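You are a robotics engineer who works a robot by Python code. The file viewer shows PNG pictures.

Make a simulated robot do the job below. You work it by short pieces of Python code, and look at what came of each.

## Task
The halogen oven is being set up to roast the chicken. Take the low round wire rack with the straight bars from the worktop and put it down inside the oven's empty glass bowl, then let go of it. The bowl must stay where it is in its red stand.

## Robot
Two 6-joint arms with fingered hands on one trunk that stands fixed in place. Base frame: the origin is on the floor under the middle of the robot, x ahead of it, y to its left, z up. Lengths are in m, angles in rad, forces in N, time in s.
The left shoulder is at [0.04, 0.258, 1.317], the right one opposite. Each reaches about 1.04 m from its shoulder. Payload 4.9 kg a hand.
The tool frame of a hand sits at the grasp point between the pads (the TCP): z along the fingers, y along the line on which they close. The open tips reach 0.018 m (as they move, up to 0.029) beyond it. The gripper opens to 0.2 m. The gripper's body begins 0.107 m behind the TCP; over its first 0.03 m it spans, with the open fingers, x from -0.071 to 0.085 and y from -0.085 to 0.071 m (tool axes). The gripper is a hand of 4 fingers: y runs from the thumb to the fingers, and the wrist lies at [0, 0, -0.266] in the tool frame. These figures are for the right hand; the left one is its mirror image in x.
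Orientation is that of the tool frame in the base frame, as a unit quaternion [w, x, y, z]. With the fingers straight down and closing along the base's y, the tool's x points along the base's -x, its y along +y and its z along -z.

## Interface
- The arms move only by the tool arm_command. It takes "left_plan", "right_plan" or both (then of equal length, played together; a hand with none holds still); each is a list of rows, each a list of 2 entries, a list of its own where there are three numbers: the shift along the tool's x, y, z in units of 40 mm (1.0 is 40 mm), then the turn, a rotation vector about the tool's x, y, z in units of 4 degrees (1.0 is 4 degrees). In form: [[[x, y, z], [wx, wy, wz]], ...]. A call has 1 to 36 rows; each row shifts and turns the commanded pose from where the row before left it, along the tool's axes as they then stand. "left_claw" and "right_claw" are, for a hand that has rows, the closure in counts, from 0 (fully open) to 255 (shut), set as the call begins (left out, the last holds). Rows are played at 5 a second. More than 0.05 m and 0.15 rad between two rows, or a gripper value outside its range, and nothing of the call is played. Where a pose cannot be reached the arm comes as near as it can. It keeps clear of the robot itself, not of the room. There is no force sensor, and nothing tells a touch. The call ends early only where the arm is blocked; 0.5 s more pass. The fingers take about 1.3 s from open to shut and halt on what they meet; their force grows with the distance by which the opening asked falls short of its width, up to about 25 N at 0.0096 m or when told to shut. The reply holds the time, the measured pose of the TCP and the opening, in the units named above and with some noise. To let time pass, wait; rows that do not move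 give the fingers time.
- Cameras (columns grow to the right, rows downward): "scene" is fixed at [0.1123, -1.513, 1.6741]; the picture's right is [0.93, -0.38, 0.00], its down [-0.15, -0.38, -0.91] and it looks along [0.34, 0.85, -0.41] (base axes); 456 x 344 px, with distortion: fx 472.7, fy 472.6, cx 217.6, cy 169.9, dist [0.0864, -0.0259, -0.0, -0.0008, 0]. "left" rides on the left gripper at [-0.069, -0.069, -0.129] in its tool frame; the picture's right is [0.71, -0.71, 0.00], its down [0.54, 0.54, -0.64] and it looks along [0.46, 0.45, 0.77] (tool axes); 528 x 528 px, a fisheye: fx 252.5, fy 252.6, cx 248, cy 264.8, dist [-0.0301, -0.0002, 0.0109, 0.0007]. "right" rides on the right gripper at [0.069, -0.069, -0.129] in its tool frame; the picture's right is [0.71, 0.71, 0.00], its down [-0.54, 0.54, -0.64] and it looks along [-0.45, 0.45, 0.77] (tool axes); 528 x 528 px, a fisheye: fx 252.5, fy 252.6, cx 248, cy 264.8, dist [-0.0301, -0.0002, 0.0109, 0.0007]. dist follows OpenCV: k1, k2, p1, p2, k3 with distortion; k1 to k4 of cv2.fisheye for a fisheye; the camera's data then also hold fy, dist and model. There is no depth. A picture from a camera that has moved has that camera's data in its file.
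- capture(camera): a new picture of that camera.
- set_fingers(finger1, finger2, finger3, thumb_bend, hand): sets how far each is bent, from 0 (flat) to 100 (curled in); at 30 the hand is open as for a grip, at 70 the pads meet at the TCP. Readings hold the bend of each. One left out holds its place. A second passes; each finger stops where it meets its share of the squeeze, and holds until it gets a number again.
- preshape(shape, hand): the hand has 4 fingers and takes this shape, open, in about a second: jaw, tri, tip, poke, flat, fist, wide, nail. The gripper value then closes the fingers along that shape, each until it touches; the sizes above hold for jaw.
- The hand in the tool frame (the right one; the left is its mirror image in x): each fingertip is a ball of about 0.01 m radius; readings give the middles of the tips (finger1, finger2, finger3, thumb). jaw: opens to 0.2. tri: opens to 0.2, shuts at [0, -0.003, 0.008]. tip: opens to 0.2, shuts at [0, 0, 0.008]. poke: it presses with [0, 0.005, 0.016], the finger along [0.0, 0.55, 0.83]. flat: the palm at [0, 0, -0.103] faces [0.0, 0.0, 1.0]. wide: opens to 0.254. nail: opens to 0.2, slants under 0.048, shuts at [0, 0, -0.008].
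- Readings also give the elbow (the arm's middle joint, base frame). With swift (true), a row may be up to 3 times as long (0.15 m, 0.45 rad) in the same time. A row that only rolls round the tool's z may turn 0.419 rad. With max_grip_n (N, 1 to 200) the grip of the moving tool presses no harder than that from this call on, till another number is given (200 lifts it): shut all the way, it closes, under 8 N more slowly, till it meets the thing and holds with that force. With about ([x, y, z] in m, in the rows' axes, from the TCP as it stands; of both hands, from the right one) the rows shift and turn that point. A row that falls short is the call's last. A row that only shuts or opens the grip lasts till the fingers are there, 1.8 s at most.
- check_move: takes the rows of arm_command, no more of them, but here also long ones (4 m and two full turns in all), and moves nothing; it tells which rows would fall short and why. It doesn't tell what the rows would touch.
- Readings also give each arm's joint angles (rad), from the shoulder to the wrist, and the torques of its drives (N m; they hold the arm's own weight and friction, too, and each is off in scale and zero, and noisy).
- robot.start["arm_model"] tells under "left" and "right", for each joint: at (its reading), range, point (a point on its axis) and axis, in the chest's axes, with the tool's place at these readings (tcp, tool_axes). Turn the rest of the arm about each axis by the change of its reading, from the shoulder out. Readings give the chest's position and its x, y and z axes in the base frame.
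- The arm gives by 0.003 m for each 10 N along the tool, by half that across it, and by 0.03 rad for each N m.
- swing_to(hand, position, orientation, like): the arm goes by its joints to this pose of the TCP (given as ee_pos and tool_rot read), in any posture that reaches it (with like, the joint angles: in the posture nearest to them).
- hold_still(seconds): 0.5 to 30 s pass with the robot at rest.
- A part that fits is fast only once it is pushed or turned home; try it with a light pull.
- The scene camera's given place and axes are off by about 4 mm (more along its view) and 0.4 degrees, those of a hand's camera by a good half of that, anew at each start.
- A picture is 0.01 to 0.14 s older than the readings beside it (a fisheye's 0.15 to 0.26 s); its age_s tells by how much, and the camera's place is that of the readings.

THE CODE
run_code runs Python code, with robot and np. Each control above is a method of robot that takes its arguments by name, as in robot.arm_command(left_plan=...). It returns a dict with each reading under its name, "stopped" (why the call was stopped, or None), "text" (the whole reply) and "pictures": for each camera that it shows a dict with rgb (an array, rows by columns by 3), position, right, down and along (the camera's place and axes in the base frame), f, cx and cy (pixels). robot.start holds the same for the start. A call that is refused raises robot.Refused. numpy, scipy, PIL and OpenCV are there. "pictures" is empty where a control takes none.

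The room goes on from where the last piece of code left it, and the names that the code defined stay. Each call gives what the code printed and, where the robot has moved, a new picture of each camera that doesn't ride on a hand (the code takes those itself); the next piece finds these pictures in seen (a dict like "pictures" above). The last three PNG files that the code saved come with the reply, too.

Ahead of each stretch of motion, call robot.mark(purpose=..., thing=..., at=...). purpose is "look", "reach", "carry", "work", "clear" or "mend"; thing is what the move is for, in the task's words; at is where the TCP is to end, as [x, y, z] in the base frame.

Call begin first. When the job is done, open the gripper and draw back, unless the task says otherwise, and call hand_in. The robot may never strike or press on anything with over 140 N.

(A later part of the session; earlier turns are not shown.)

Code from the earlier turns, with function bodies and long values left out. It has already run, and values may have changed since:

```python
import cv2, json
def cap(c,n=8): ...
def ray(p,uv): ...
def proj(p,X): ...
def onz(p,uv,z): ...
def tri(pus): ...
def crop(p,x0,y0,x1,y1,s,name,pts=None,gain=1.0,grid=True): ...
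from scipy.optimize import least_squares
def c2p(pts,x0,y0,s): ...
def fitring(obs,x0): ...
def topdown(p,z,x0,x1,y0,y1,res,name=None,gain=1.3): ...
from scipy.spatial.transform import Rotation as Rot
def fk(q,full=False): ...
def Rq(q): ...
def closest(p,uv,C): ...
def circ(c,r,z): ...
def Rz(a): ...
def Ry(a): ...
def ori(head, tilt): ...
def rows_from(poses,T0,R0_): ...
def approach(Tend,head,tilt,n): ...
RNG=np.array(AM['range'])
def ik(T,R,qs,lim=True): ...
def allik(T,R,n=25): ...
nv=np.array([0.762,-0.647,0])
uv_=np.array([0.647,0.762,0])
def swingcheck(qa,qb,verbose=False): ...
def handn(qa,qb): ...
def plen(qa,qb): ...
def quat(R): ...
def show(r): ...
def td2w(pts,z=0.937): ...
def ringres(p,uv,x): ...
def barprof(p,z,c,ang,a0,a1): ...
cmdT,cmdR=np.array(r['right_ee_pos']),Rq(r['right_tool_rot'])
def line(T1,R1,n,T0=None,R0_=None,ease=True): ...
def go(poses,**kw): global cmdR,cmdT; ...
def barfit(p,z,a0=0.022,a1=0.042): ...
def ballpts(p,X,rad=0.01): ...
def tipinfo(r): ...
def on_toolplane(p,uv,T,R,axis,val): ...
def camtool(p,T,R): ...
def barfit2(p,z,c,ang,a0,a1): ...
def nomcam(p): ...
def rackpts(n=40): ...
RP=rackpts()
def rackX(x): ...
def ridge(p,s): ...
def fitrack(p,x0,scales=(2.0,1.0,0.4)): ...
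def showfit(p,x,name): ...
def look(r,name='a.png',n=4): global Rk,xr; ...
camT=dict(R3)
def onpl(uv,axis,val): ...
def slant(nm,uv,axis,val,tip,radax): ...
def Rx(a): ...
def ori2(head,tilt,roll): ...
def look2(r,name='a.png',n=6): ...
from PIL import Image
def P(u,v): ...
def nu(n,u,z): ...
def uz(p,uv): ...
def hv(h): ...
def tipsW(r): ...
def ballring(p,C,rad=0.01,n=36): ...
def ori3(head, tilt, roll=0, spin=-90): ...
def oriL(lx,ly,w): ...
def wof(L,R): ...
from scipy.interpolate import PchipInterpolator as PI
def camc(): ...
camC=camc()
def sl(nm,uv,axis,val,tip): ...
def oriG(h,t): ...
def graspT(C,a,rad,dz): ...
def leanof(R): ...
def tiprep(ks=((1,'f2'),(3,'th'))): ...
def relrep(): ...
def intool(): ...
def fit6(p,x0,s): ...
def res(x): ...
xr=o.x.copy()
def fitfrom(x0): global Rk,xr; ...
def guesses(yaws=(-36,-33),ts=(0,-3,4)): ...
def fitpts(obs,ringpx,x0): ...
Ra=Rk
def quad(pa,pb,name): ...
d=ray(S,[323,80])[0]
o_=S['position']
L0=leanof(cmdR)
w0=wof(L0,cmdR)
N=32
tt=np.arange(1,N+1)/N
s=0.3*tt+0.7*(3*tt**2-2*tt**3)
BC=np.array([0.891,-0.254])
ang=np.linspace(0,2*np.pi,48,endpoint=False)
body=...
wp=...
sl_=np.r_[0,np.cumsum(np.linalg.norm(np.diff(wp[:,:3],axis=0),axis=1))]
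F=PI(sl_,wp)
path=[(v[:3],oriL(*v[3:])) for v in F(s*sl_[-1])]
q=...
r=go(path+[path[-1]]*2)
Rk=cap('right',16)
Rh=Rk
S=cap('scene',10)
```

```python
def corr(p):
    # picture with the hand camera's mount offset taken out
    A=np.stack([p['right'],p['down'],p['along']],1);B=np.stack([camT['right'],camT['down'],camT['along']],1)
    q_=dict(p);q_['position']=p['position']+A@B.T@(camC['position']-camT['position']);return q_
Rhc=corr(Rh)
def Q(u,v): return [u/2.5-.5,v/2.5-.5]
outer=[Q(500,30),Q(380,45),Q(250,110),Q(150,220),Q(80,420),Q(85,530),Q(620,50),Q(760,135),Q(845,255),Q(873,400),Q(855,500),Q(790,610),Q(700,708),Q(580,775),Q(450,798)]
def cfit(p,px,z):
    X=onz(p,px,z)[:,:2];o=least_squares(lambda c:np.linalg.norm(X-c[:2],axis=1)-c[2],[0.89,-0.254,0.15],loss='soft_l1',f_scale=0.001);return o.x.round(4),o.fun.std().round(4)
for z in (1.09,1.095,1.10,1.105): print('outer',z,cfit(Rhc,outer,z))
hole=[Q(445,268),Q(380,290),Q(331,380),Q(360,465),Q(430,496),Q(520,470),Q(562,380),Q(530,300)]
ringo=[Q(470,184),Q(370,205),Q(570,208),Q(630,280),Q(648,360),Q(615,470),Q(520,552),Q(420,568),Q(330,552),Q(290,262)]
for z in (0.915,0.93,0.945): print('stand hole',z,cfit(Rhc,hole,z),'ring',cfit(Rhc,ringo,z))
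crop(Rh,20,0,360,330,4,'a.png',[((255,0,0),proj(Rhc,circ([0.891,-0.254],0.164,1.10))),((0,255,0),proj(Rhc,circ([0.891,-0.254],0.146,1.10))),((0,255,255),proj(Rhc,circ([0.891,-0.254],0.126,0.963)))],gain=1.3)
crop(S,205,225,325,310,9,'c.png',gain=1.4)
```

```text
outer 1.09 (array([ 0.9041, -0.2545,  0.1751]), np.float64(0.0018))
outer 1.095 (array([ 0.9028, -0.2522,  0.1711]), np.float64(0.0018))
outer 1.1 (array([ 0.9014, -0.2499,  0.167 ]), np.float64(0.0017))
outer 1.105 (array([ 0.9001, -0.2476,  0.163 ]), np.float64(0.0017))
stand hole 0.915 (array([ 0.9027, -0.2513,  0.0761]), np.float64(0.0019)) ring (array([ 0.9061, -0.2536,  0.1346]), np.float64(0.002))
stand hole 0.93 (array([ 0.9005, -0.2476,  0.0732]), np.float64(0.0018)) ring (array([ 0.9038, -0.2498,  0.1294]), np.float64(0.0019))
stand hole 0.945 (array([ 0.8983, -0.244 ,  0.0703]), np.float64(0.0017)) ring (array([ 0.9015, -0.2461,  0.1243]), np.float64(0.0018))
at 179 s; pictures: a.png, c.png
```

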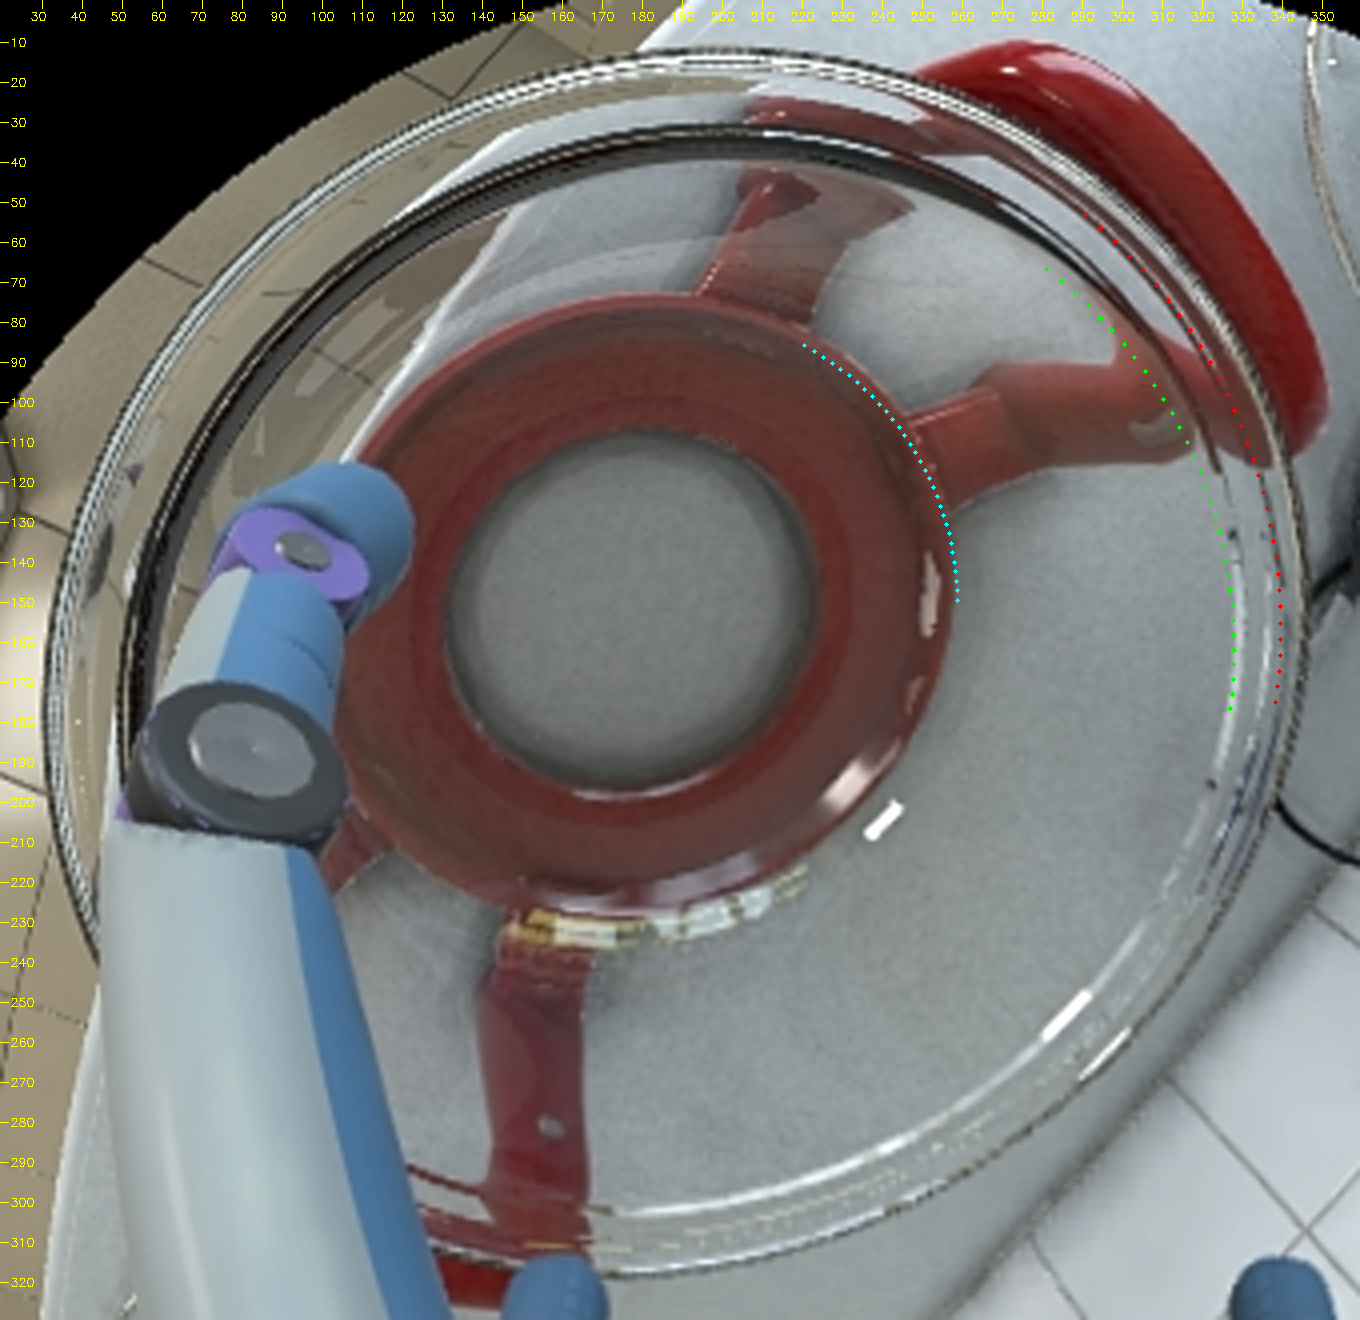

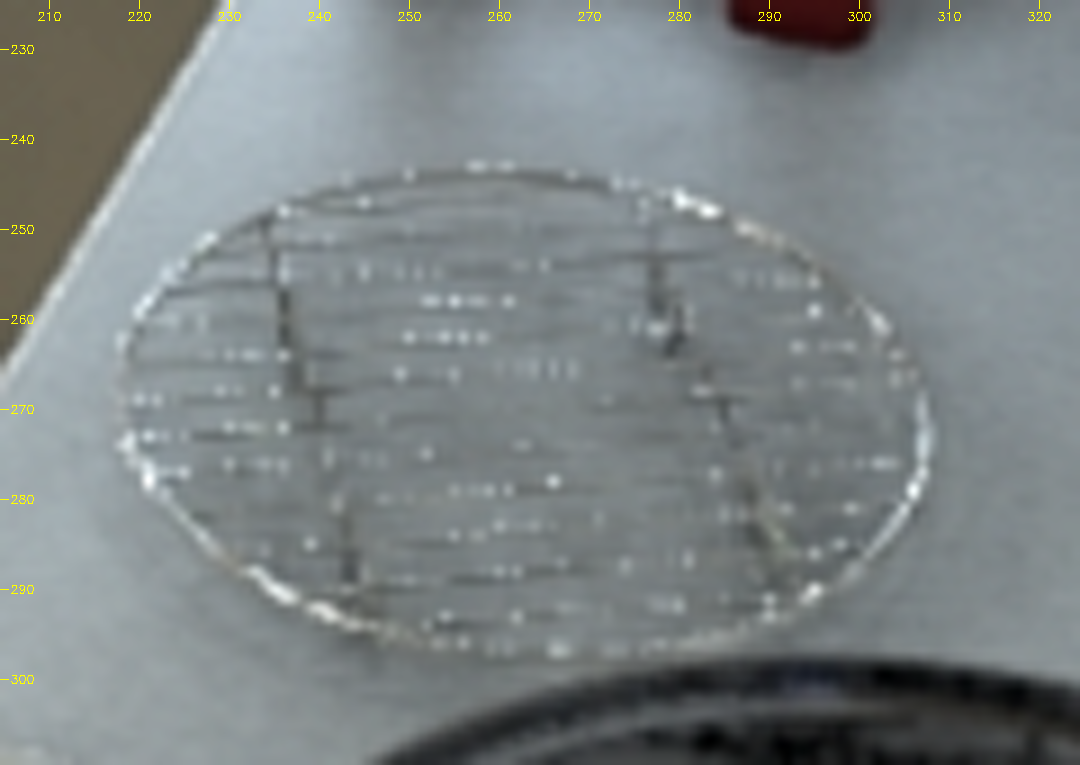

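```python
Sx=cap('scene',8)
Image.fromarray(Sx['rgb'].astype(np.uint8)).resize((1368,1032),Image.LANCZOS).save('a.png')
crop(Sx,180,200,360,330,7,'b.png')
Rx_=cap('right',4)
Image.fromarray(Rx_['rgb'].astype(np.uint8)).resize((1056,1056),Image.LANCZOS).save('c.png')
print(Sx['position'],Sx['cx'])
import dis
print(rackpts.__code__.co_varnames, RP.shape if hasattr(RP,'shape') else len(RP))
```

```text
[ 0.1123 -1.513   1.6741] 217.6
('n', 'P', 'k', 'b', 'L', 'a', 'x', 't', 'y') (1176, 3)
at 179 s; pictures: a.png, b.png, c.png
```

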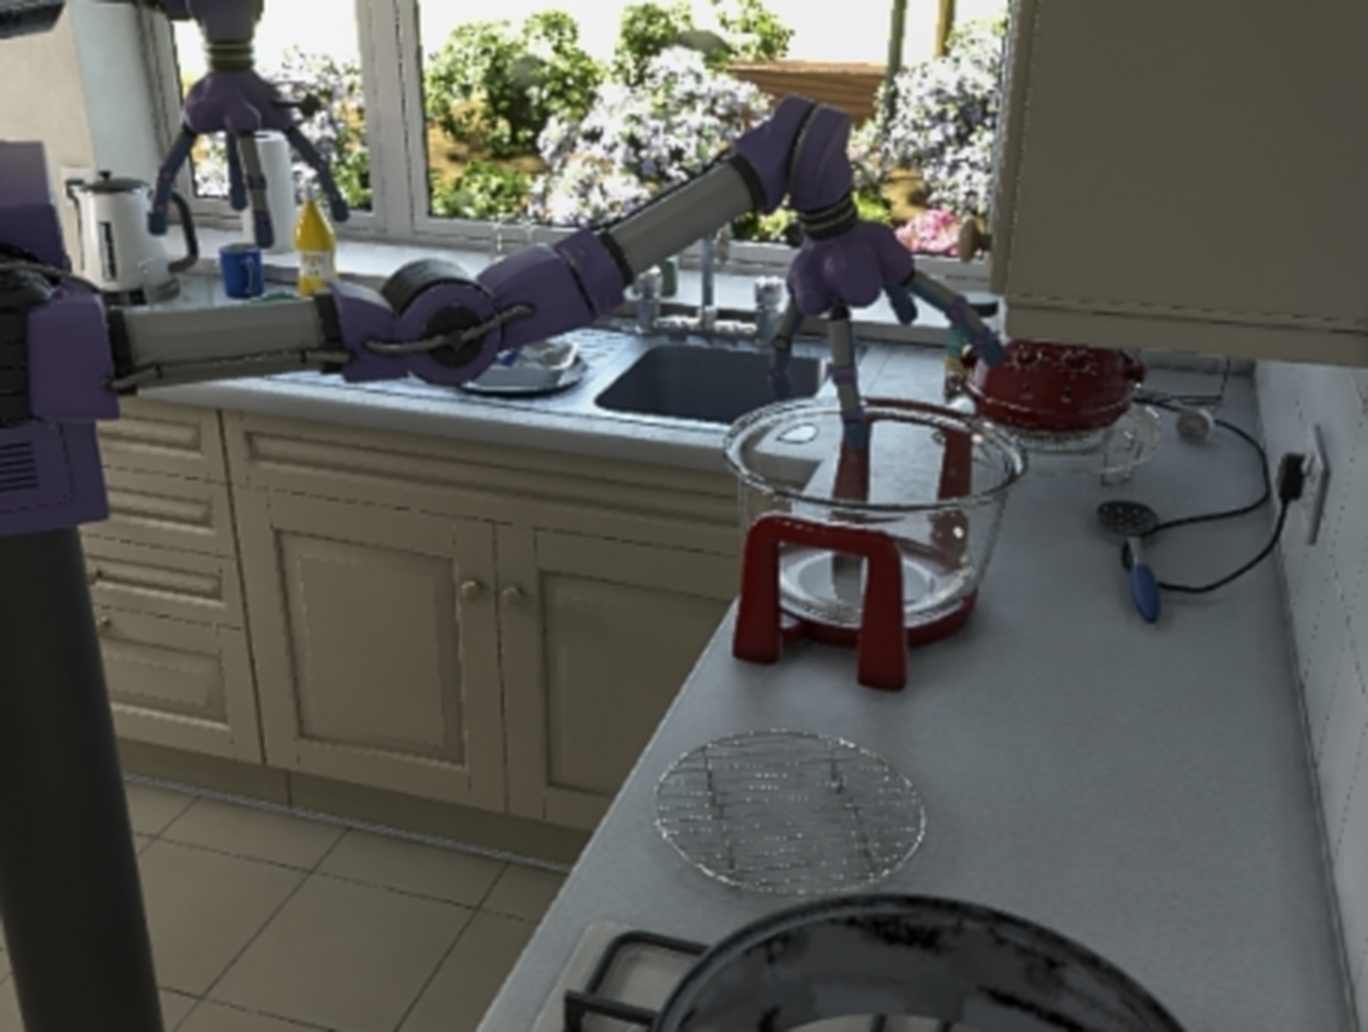

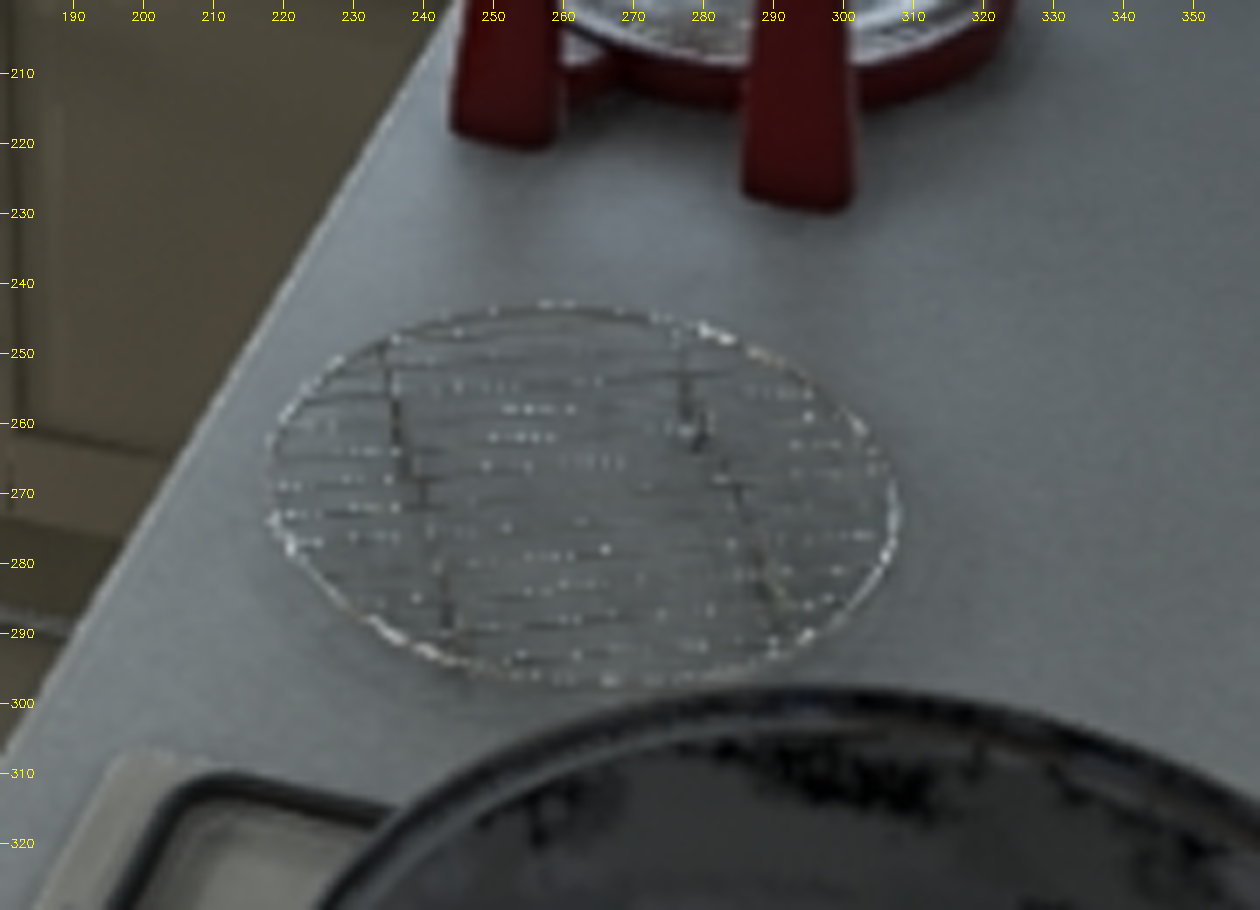

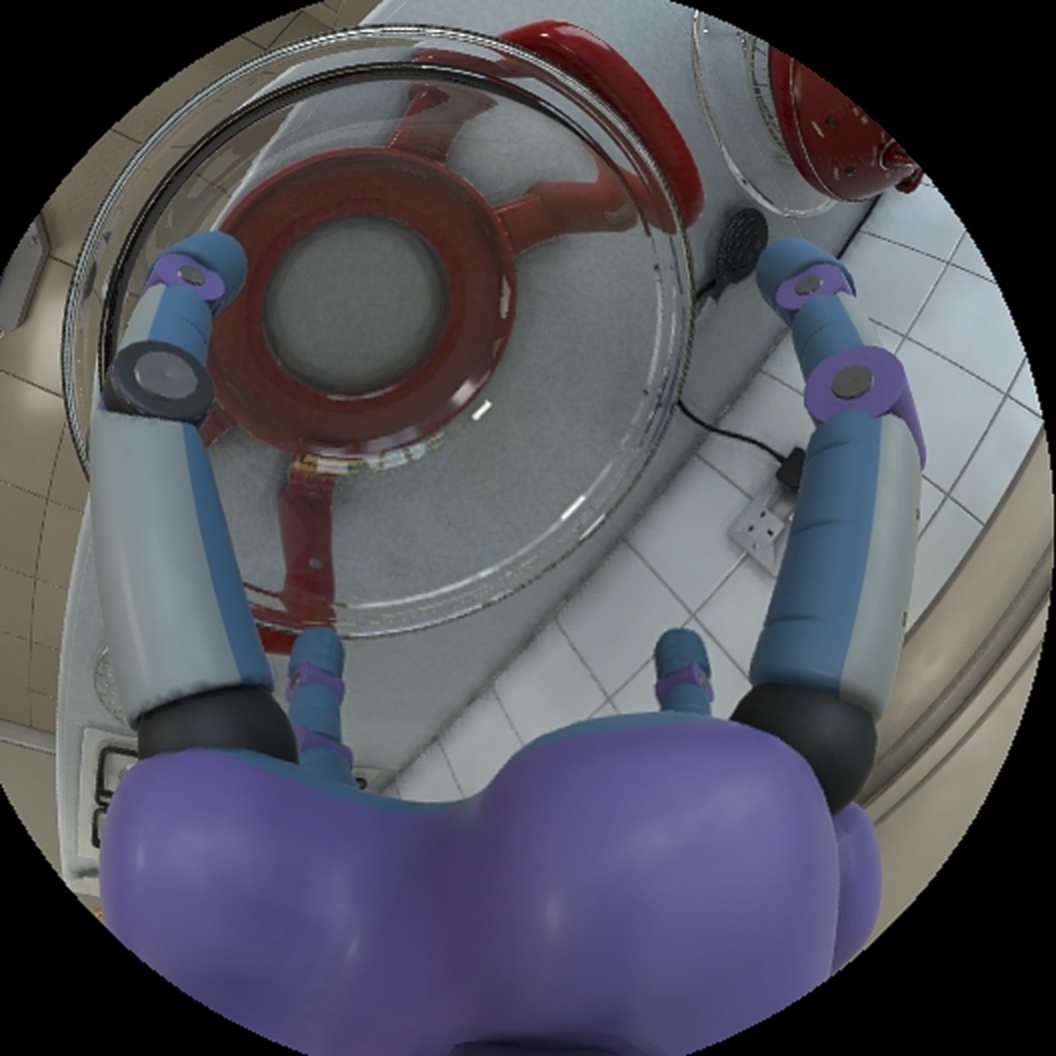

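```python
def scan(o,path,depth=0):
    if depth>2: return
    if isinstance(o,dict):
        if 'text' in o and isinstance(o['text'],str):
            print(path, '|', o['text'][:400].replace('\n',' '))
            return
        for k,v in o.items():
            if isinstance(v,(dict,list,tuple)): scan(v,path+'['+str(k)+']',depth+1)
    elif isinstance(o,(list,tuple)) and len(o)<50:
        for i,v in enumerate(o):
            if isinstance(v,(dict,list,tuple)): scan(v,path+'['+str(i)+']',depth+1)
for k,v in list(globals().items()):
    if k.startswith('_') or k in('robot',): continue
    if isinstance(v,(dict,list,tuple)): scan(v,k)
print(r['text'])
# stored pictures
ims=[k for k,v in globals().items() if isinstance(v,dict) and 'rgb' in v and v['rgb'].shape[0]==528]
print(ims)
def mont(names,fn):
    W_=[]
    for nme in names:
        im=np.ascontiguousarray(np.clip(globals()[nme]['rgb'],0,255).astype(np.uint8)).copy()
        im=cv2.resize(im,(400,400),interpolation=cv2.INTER_AREA)
        cv2.putText(im,nme,(5,25),cv2.FONT_HERSHEY_SIMPLEX,0.9,(255,255,0),2)
        W_.append(im)
    while len(W_)%4: W_.append(np.zeros_like(W_[0]))
    Image.fromarray(np.vstack([np.hstack(W_[i:i+4]) for i in range(0,len(W_),4)])).save(fn)
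mont([n for n in ['R2','R3','R4','R5','R6','R7','R8','R9','R10','R11','R12','R13','R14','R15','R16','Rk10'] if n in ims],'a.png')
```

```text
r | clock: 178.7 left_ee_pos: [0.3279, 0.3642, 1.2782] left_tool_rot: [0.0, 0.0, 1.0, -0.001] left_finger_gap: 0.2001 left_shape: jaw left_bend: [30.0, 30.0, 30.0, 30.0] left_fingertips: [[-0.11, -0.0004, 0.0083], [0.0001, 0.1099, 0.0082], [0.11, -0.0002, 0.0079], [0.0, -0.11, 0.0088]] left_joint angles: [0.419, 2.278, 0.0, 2.281, -1.333, 1.801, -1.613] left_joint torques: [7.82, 13.36, 1.15, -12.31, 
g[r] | clock: 95.9 left_ee_pos: [0.328, 0.3642, 1.2782] left_tool_rot: [0.0, 0.0, 1.0, -0.001] left_finger_gap: 0.2001 left_shape: jaw left_bend: [30.0, 30.0, 30.0, 30.0] left_fingertips: [[-0.11, -0.0004, 0.0083], [0.0001, 0.1099, 0.0082], [0.11, -0.0002, 0.0079], [0.0, -0.11, 0.0088]] left_joint angles: [0.419, 2.278, 0.0, 2.281, -1.333, 1.801, -1.613] left_joint torques: [7.43, 13.78, 0.9, -12.05, -0.
g[st] | clock: 0.0 left_ee_pos: [0.328, 0.3642, 1.2782] left_tool_rot: [0.0, 0.0, 1.0, -0.001] left_finger_gap: 0.2 left_shape: jaw left_bend: [30.0, 30.0, 30.0, 30.0] left_fingertips: [[-0.11, -0.0004, 0.0083], [0.0001, 0.1099, 0.0082], [0.11, -0.0002, 0.0079], [0.0, -0.11, 0.0088]] left_joint angles: [0.419, 2.278, 0.0, 2.281, -1.333, 1.801, -1.613] left_joint torques: [7.45, 14.27, 0.95, -11.95, -0.14,
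items[0][1] | clock: 95.9 left_ee_pos: [0.328, 0.3642, 1.2782] left_tool_rot: [0.0, 0.0, 1.0, -0.001] left_finger_gap: 0.2001 left_shape: jaw left_bend: [30.0, 30.0, 30.0, 30.0] left_fingertips: [[-0.11, -0.0004, 0.0083], [0.0001, 0.1099, 0.0082], [0.11, -0.0002, 0.0079], [0.0, -0.11, 0.0088]] left_joint angles: [0.419, 2.278, 0.0, 2.281, -1.333, 1.801, -1.613] left_joint torques: [7.43, 13.78, 0.9, -12.05, -0.
items[1][1] | clock: 0.0 left_ee_pos: [0.328, 0.3642, 1.2782] left_tool_rot: [0.0, 0.0, 1.0, -0.001] left_finger_gap: 0.2 left_shape: jaw left_bend: [30.0, 30.0, 30.0, 30.0] left_fingertips: [[-0.11, -0.0004, 0.0083], [0.0001, 0.1099, 0.0082], [0.11, -0.0002, 0.0079], [0.0, -0.11, 0.0088]] left_joint angles: [0.419, 2.278, 0.0, 2.281, -1.333, 1.801, -1.613] left_joint torques: [7.45, 14.27, 0.95, -11.95, -0.14,
rr | taken
clock: 178.7
left_ee_pos: [0.3279, 0.3642, 1.2782]
left_tool_rot: [0.0, 0.0, 1.0, -0.001]
left_finger_gap: 0.2001
left_shape: jaw
left_bend: [30.0, 30.0, 30.0, 30.0]
left_fingertips: [[-0.11, -0.0004, 0.0083], [0.0001, 0.1099, 0.0082], [0.11, -0.0002, 0.0079], [0.0, -0.11, 0.0088]]
left_joint angles: [0.419, 2.278, 0.0, 2.281, -1.333, 1.801, -1.613]
left_joint torques: [7.82, 13.36, 1.15, -12.31, -0.17, -0.06, -0.07]
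left_elbow: [-0.0313, 0.5436, 1.5527]
right_ee_pos: [0.8974, -0.2542, 1.1904]
right_tool_rot: [0.081, 0.905, 0.372, 0.192]
right_finger_gap: 0.212
right_shape: wide
right_bend: [25.0, 25.0, 25.0, 24.0]
right_fingertips: [[0.1172, -0.0002, 0.0041], [0.0001, 0.1175, 0.0035], [-0.1178, -0.0005, 0.0037], [-0.0004, -0.1179, 0.0049]]
right_joint angles: [1.436, -0.005, 0.0, 0.56, 0.614, -1.922, 1.414]
right_joint torques: [37.13, -1.09, -0.12, 12.32, 0.13, 0.38, 0.0]
right_elbow: [0.4132, -0.2549, 1.3007]
right joints allow a turn about the tool's z of: [1.571, -4.363]
chest position: [0.001, -0.0003, 1.3163]
chest axes: [[1.0, 0.0, 0.0001], [0.0, 1.0, 0.0], [-0.0001, 0.0, 1.0]]
['p', 'R0', 'R1', 'R2', 'R3', 'R4', 'R5', 'R6', 'R7', 'R8', 'R9', 'R9n', 'R10', 'R10n', 'R11', 'R12', 'R13', 'R14', 'R15', 'R16', 'Rk', 'camT', 'pw', 'camC', 'Rpre', 'Rk10', 'Ra', 'Rh', 'Rhc', 'Rx_']
at 179 s; pictures: a.png
```

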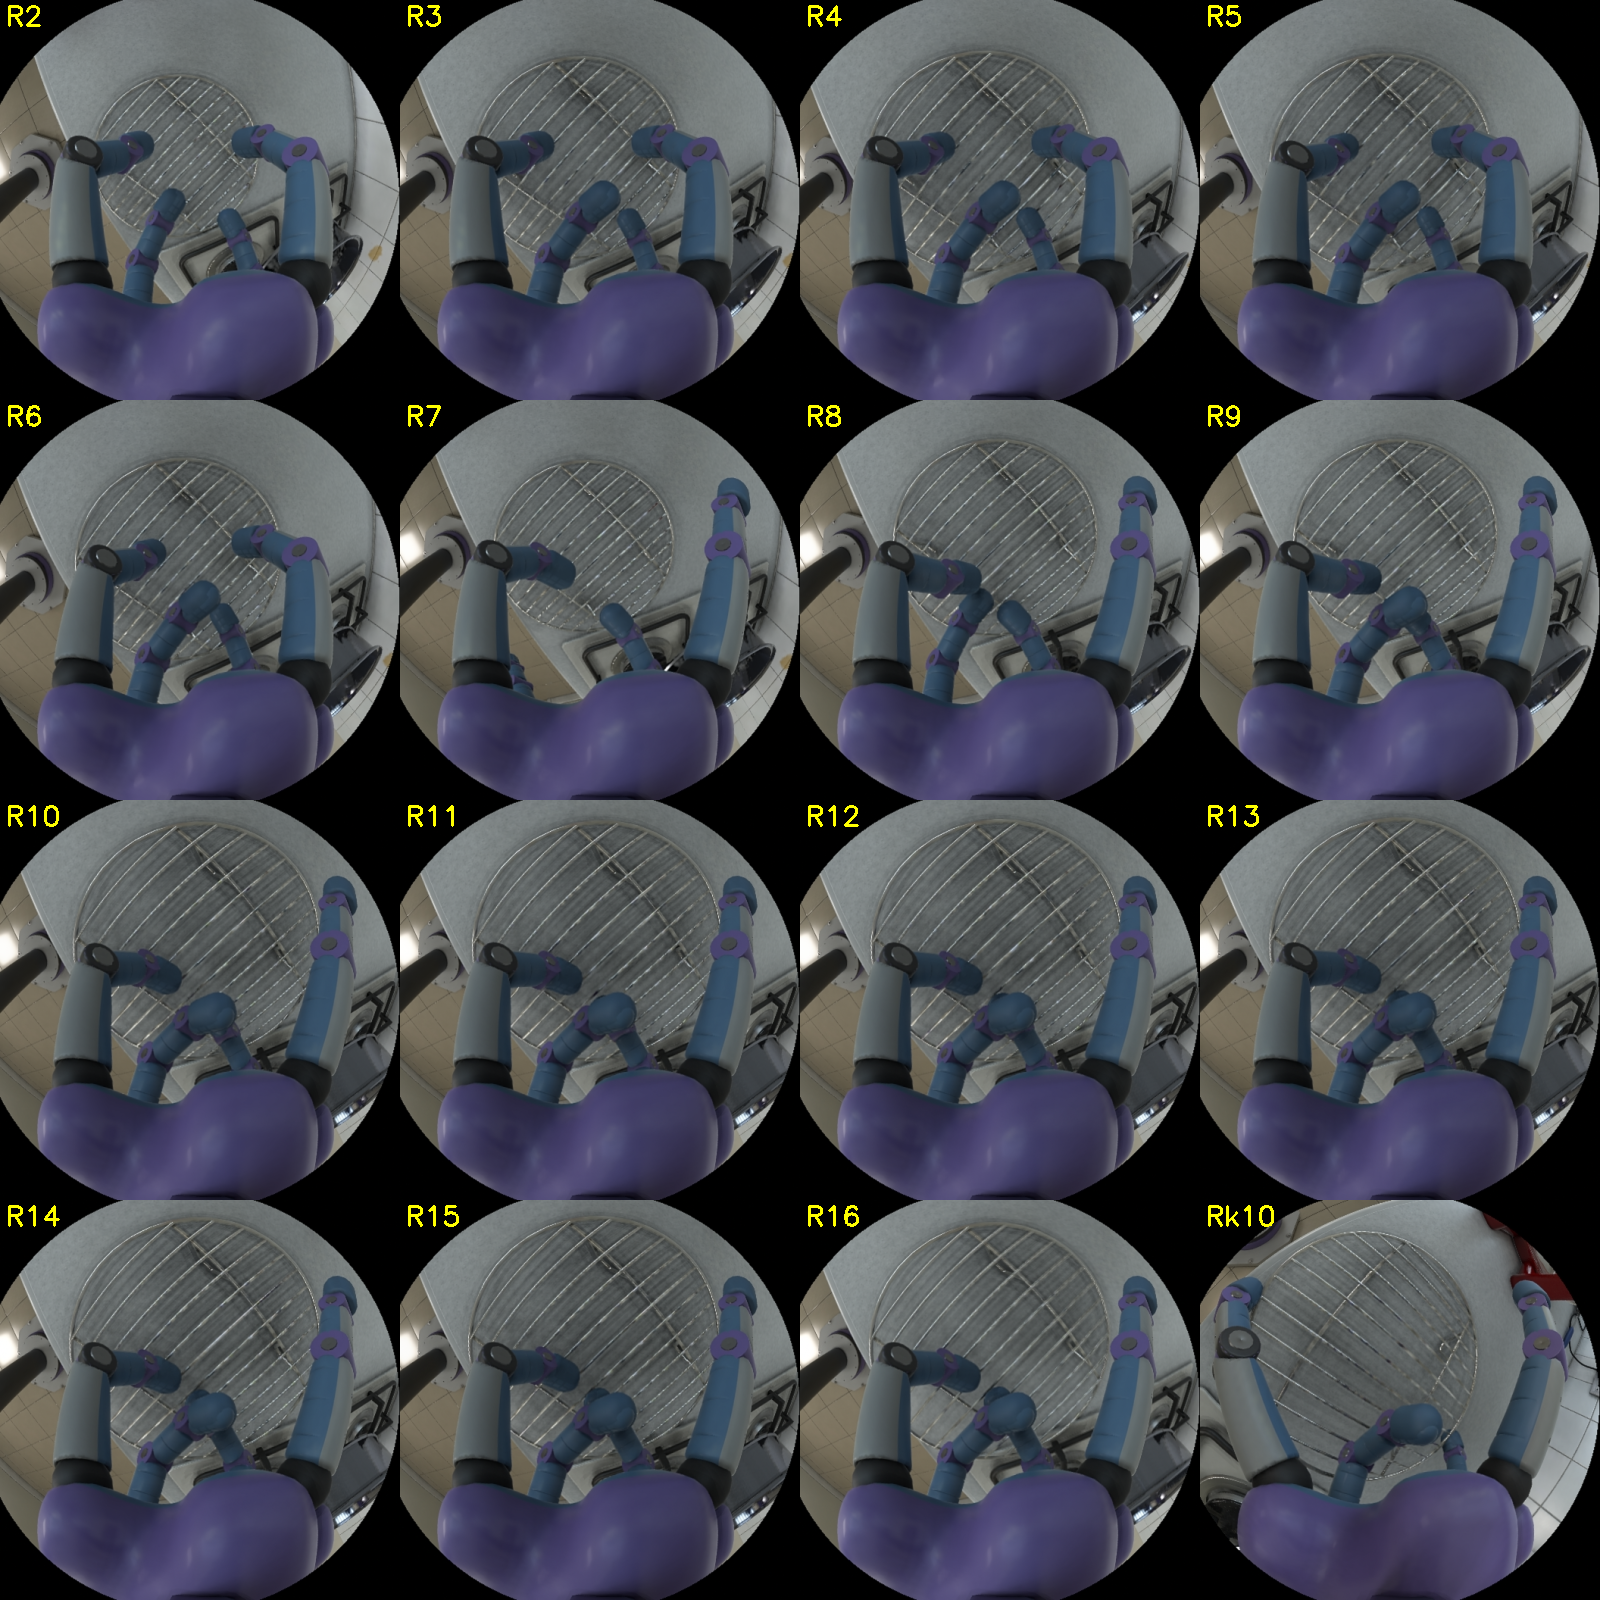

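```python
Sn=dict(Sx); Sn['cx']=S['cx']; Sn['cy']=S['cy']
print(S['cx'],S['cy'])
def B(u,v): return (180+u/7-0.5+0.0, 200+v/7-0.5)
ringp=[(270,440),(283,415),(338,362),(395,339),(460,318),(560,305),(660,316),(725,335),(800,372),(860,428),(893,520),(882,560),(808,635),(700,672),(610,681),(520,677),(430,652),(385,630),(292,547),(273,520)]
X=np.array([onz(Sn,B(*p_),0.9375) for p_ in ringp])
s=least_squares(lambda x: np.hypot(X[:,0]-x[0],X[:,1]-x[1])-x[2],[0.62,-0.6,0.115]); print(s.x, np.std(s.fun))
for a_,b_ in [((383,345),(460,668)),((680,335),(785,635))]:
    A_=onz(Sn,B(*a_),0.9375);B_=onz(Sn,B(*b_),0.9375); d=A_-B_; print('crossbar heading',np.degrees(np.arctan2(d[1],d[0])))
for a_,b_ in [((430,634),(630,616)),((300,405),(720,372))]:
    A_=onz(Sn,B(*a_),0.9375);B_=onz(Sn,B(*b_),0.9375); d=B_-A_; print('bar heading',np.degrees(np.arctan2(d[1],d[0])))
for p_ in [(455,135),(550,150),(745,195),(845,212)]:
    print('leg',onz(Sn,B(*p_),0.911))
print(len(path), path[0], path[-1])
print(cmdT, leanof(cmdR))
print(xr)
```

```text
216.4 169.9
Traceback (most recent call last):
  File "code113", line 6, in <module>
    s=least_squares(lambda x: np.hypot(X[:,0]-x[0],X[:,1]-x[1])-x[2],[0.62,-0.6,0.115]); print(s.x, np.std(s.fun))
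  File "code113", line 6, in <lambda>
    s=least_squares(lambda x: np.hypot(X[:,0]-x[0],X[:,1]-x[1])-x[2],[0.62,-0.6,0.115]); print(s.x, np.std(s.fun))
                                                   ~^^^^^
IndexError: index 1 is out of bounds for axis 1 with size 1
at 179 s; pictures: none, as the robot has not moved
```

```python
def oz(p_,uv,z): return np.asarray(onz(p_,np.array([uv],float),z)).reshape(-1)
X=np.array([oz(Sn,B(*p_),0.9375) for p_ in ringp])
s=least_squares(lambda x: np.hypot(X[:,0]-x[0],X[:,1]-x[1])-x[2],[0.62,-0.6,0.115]); print(s.x, np.std(s.fun))
for a_,b_ in [((383,345),(460,668)),((680,335),(785,635))]:
    A_=oz(Sn,B(*a_),0.9375);B_=oz(Sn,B(*b_),0.9375); d=A_-B_; print('crossbar heading',np.degrees(np.arctan2(d[1],d[0])))
for a_,b_ in [((430,634),(630,616)),((300,405),(720,372))]:
    A_=oz(Sn,B(*a_),0.9375);B_=oz(Sn,B(*b_),0.9375); d=B_-A_; print('bar heading',np.degrees(np.arctan2(d[1],d[0])))
for p_ in [(455,135),(550,150),(745,195),(845,212)]:
    print('leg',oz(Sn,B(*p_),0.911))
print(len(path), path[0], path[-1])
print(cmdT, leanof(cmdR))
print(xr)
import dis,io
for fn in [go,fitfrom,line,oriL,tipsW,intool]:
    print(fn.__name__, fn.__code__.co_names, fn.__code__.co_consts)
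```

```text
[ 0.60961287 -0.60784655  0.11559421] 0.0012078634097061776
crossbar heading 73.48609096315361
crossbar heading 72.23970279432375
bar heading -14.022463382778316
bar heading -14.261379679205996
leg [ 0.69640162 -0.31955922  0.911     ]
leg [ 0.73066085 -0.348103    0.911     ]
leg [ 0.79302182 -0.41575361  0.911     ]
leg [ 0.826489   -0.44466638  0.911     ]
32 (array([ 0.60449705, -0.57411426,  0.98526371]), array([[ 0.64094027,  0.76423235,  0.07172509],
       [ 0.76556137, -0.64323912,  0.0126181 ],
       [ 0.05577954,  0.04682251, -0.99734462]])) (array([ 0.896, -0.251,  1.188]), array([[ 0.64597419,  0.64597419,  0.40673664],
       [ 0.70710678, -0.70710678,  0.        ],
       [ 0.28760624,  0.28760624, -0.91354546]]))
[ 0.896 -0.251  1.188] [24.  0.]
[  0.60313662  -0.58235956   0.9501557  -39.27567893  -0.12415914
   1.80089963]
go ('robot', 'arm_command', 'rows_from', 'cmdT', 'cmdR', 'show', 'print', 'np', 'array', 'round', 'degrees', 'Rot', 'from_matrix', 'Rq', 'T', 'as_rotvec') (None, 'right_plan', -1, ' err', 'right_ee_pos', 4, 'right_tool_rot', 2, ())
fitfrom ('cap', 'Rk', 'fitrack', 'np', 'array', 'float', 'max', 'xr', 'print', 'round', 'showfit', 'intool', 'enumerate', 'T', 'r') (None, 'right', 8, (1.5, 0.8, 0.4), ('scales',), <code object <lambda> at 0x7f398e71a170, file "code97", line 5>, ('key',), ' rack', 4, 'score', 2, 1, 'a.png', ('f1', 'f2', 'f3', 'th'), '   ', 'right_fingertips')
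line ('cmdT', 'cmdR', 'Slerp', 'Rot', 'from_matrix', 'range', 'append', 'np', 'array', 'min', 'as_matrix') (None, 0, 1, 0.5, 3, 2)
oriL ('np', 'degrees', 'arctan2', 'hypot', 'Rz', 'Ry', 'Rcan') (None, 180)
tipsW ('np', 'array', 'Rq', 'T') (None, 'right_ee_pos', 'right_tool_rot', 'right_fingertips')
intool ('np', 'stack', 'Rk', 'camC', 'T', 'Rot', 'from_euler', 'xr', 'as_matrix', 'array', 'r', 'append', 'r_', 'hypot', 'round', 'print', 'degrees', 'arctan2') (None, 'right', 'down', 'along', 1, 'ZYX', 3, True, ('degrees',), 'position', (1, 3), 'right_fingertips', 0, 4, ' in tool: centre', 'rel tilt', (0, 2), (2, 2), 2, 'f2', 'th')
at 179 s; pictures: none, as the robot has not moved
```

```python
def mkpath(wp,n,ease=True):
    wp=np.array(wp,float)
    d=np.linalg.norm(np.diff(wp[:,:3],axis=0),axis=1)+0.0015*np.linalg.norm(np.diff(wp[:,3:],axis=0),axis=1)
    s=np.r_[0,np.cumsum(d)]; s/=s[-1]
    f=PI(s,wp,axis=0)
    t=np.arange(1,n+1)/n
    if ease: t=0.35*t+0.65*(3*t**2-2*t**3)
    return [(v[:3].copy(),oriL(v[3],v[4],v[5])) for v in f(t)]
def chk(poses,q0_):
    q=np.array(q0_,float); out=[]
    for T_,R__ in poses:
        res_=ik(T_,R__,q)
        out.append(res_)
        q=np.array(res_[0] if isinstance(res_,tuple) else res_)
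    return out
wpb=[(0.896,-0.251,1.188,24,0,45),(0.85,-0.299,1.192,24.5,0,48),(0.775,-0.392,1.185,25.5,1.5,55),(0.70,-0.478,1.160,25,3,62),(0.652,-0.535,1.11,18,3,68),(0.631,-0.559,1.048,8,1.5,72.5),(0.626,-0.5655,0.995,0,0,74.5)]
back=mkpath(wpb,18)
o=chk(back,r['right_joint angles'])
for (T_,R__),v in zip(back,o): print(np.round(T_,3), v if not isinstance(v,tuple) else (np.round(v[0],2),np.round(v[1],4)))
print(RNG)
cm=robot.check_move(right_plan=rows_from(back,cmdT,cmdR)); print(cm['text'] if isinstance(cm,dict) else cm)
```

```text
[ 0.886 -0.261  1.189] (array([ 1.36,  0.  ,  0.  ,  0.71,  0.68, -2.03,  1.45]), np.float64(0.0))
[ 0.872 -0.275  1.191] (array([ 1.3 ,  0.02,  0.  ,  0.83,  0.74, -2.12,  1.47]), np.float64(0.0))
[ 0.855 -0.293  1.192] (array([ 1.24,  0.05,  0.  ,  0.95,  0.82, -2.21,  1.49]), np.float64(0.0))
[ 0.837 -0.315  1.192] (array([ 1.18,  0.1 ,  0.  ,  1.07,  0.92, -2.3 ,  1.51]), np.float64(0.0))
[ 0.816 -0.34   1.19 ] (array([ 1.13,  0.15,  0.  ,  1.18,  1.03, -2.39,  1.53]), np.float64(0.0))
[ 0.795 -0.367  1.188] (array([ 1.07,  0.22,  0.  ,  1.27,  1.16, -2.46,  1.54]), np.float64(0.0))
[ 0.772 -0.396  1.184] (array([ 1.02,  0.3 ,  0.  ,  1.35,  1.3 , -2.52,  1.56]), np.float64(0.0))
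[ 0.746 -0.426  1.179] (array([ 0.96,  0.39,  0.  ,  1.43,  1.44, -2.57,  1.57]), np.float64(0.0))
[ 0.72  -0.455  1.17 ] (array([ 0.89,  0.5 ,  0.  ,  1.49,  1.57, -2.56,  1.55]), np.float64(0.0))
[ 0.697 -0.482  1.158] (array([ 0.83,  0.6 ,  0.  ,  1.54,  1.65, -2.52,  1.49]), np.float64(0.0))
[ 0.675 -0.508  1.14 ] (array([ 0.77,  0.69,  0.  ,  1.55,  1.72, -2.49,  1.44]), np.float64(0.0))
[ 0.657 -0.529  1.118] (array([ 0.73,  0.74,  0.  ,  1.53,  1.77, -2.51,  1.39]), np.float64(0.0))
[ 0.645 -0.543  1.095] (array([ 0.71,  0.75,  0.  ,  1.49,  1.8 , -2.54,  1.35]), np.float64(0.0))
[ 0.636 -0.554  1.069] (array([ 0.7 ,  0.73,  0.  ,  1.44,  1.8 , -2.61,  1.33]), np.float64(0.0))
[ 0.631 -0.56   1.045] (array([ 0.7 ,  0.7 ,  0.  ,  1.39,  1.79, -2.67,  1.31]), np.float64(0.0))
[ 0.628 -0.563  1.024] (array([ 0.71,  0.67,  0.  ,  1.34,  1.76, -2.71,  1.3 ]), np.float64(0.0))
[ 0.626 -0.565  1.007] (array([ 0.72,  0.64,  0.  ,  1.29,  1.73, -2.74,  1.27]), np.float64(0.0))
[ 0.626 -0.566  0.995] (array([ 0.73,  0.62,  0.  ,  1.25,  1.69, -2.74,  1.26]), np.float64(0.0))
[[-1.15192  2.96706]
 [-0.40143  2.56563]
 [ 0.       0.     ]
 [ 0.03491  2.51327]
 [-2.86234  2.86234]
 [-2.86234  2.86234]
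 [-3.00197  3.00197]]
every row is in reach
right fingertips at the last pose, as now bent (base frame): [[0.659, -0.455, 0.992], [0.741, -0.6, 0.991], [0.595, -0.681, 0.991], [0.513, -0.536, 0.991]]
at 179 s; pictures: scene
```

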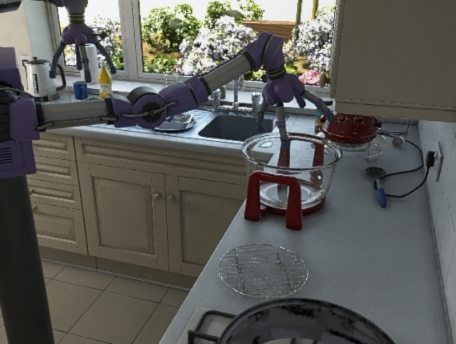

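```python
robot.mark(purpose="mend", thing="low round wire rack", at=[0.626,-0.5655,0.995])
r=go(back,right_claw=24)
fitfrom([[0.615,-0.605,0.9375,-15.5,0,0],[0.61,-0.608,0.9375,-14,0,0],[0.62,-0.60,0.9375,-17,0,0]])
```

```text
t 182.7 stopped None pos [0.6288, -0.5676, 0.9952] rot [-0.003, 0.796, 0.605, 0.001] gap 0.2278 wide bend [20.0, 20.0, 20.0, 0.0]
 tips [[0.1249, -0.0003, -0.0008], [0.0001, 0.1244, -0.0013], [-0.1254, -0.0002, -0.0012], [0.0002, -0.1253, -0.0011]]
 q [0.742, 0.616, 0.0, 1.229, 1.681, -2.737, 1.237] tau [26.37, 11.54, -0.23, 10.36, -0.09, 0.02, -0.01]
 err [ 0.0028 -0.0021  0.0002] [ 0.34  0.12 -0.03]
 rack [  0.6141  -0.6109   0.9342 -15.0116  -0.4633  -0.3264] score 10.99 [np.float64(10.99), np.float64(10.99), np.float64(2.58)]
 in tool: centre [-0.0455 -0.0047  0.0615] rel tilt 0.58 f2 [0.1303 0.0439 0.0615 0.1374] th [-0.1194  0.0461  0.0646  0.128 ]
    f1 [0.0066 0.1697 0.0639]
    f2 [0.1303 0.0439 0.0615]
    f3 [ 0.0046 -0.0805  0.0618]
    th [-0.1194  0.0461  0.0646]
at 183 s; pictures: scene, a.png
```

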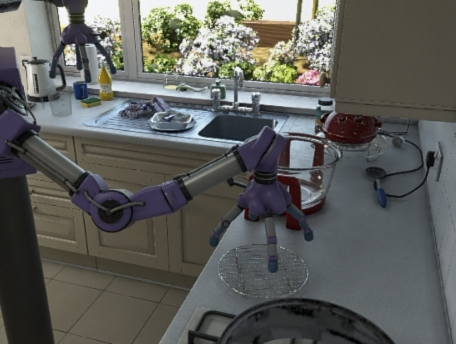

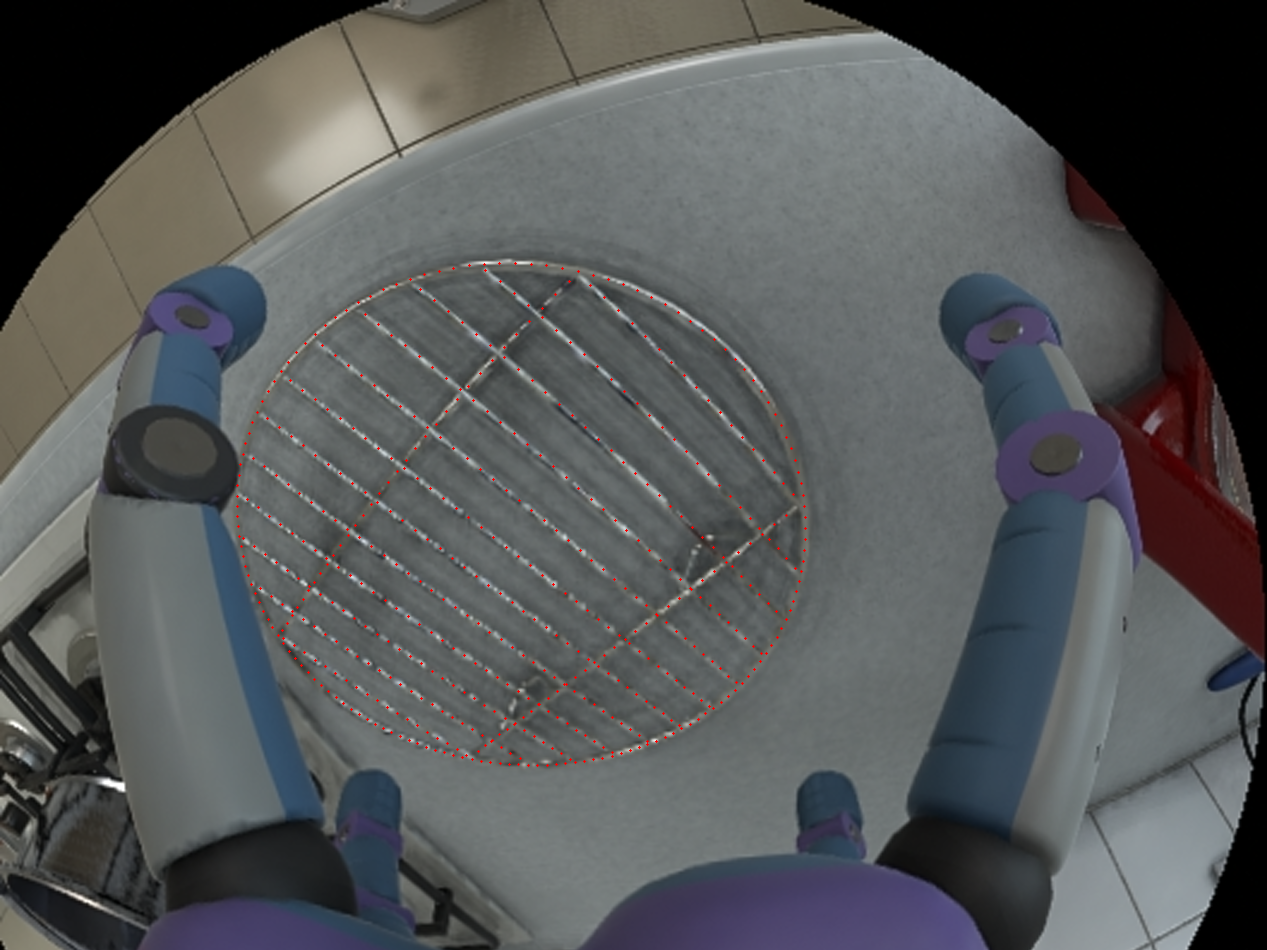

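```python
robot.mark(purpose="reach", thing="low round wire rack", at=[0.624,-0.566,0.952])
r=robot.set_fingers(finger3=34,hand='right'); show(r)
Ct,Rt=None,None
def rackframe():
    # rack centre and axes in tool (corrected camera)
    Rc_=np.stack([Rk['right'],Rk['down'],Rk['along']],1); Rc0=np.stack([camC['right'],camC['down'],camC['along']],1)
    M_=Rc0@Rc_.T
    Ct_=M_@(xr[:3]-Rk['position'])+camC['position']
    Rt_=M_@Rot.from_euler('ZYX',xr[3:],degrees=True).as_matrix()
    return Ct_,Rt_
Ct,Rt=rackframe()
tp3=np.array(r['right_fingertips'][2])
loc=Rt.T@(tp3-Ct); print('f3 in rack',loc)
want=np.array([0,-0.054,0.011])
dT=cmdR@(Rt@(want-loc)); print(dT)
T1=cmdT+dT
R1_=oriL(0,0,75.0)
r=go(line(T1,R1_,4))
fitfrom([xr])
```

```text
t 183.6 stopped None pos [0.6289, -0.5675, 0.9957] rot [-0.002, 0.797, 0.604, 0.001] gap 0.1618 fingers bend [20.0, 20.0, 34.0, 0.0]
 tips [[0.1249, -0.0003, -0.0008], [0.0001, 0.1244, -0.0013], [-0.1011, 0.0001, 0.0082], [0.0002, -0.1253, -0.0011]]
 q [0.74, 0.616, 0.0, 1.232, 1.679, -2.735, 1.239] tau [26.72, 11.91, -0.2, 9.97, 0.01, -0.09, -0.04]
f3 in rack [ 0.00496806 -0.0561455   0.05265912]
[-0.00382762  0.00280825 -0.04173728]
t 184.9 stopped None pos [0.6236, -0.5641, 0.953] rot [-0.003, 0.794, 0.608, 0.0] gap 0.1618 fingers bend [20.0, 20.0, 34.0, 0.0]
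 tips [[0.1249, -0.0003, -0.0008], [0.0001, 0.1244, -0.0013], [-0.1007, -0.0001, 0.0076], [0.0002, -0.1253, -0.0011]]
 q [0.668, 0.611, 0.0, 1.234, 1.539, -2.559, 1.087] tau [26.08, 12.84, -0.24, 10.21, -0.03, 0.03, -0.11]
 err [ 0.0014 -0.0014 -0.0003] [ 0.27  0.21 -0.11]
 rack [  0.6146  -0.611    0.9381 -14.9548  -1.2444  -0.451 ] score 8.12 [np.float64(8.12)]
 in tool: centre [-0.0462  0.0006  0.0159] rel tilt 0.57 f2 [0.1242 0.0461 0.0146 0.1325] th [-0.1254  0.0462  0.0205  0.1336]
    f1 [-0.0004  0.1709  0.0184]
    f2 [0.1242 0.0461 0.0146]
    f3 [-0.0005 -0.0546  0.0077]
    th [-0.1254  0.0462  0.0205]
at 185 s; pictures: scene, a.png
```

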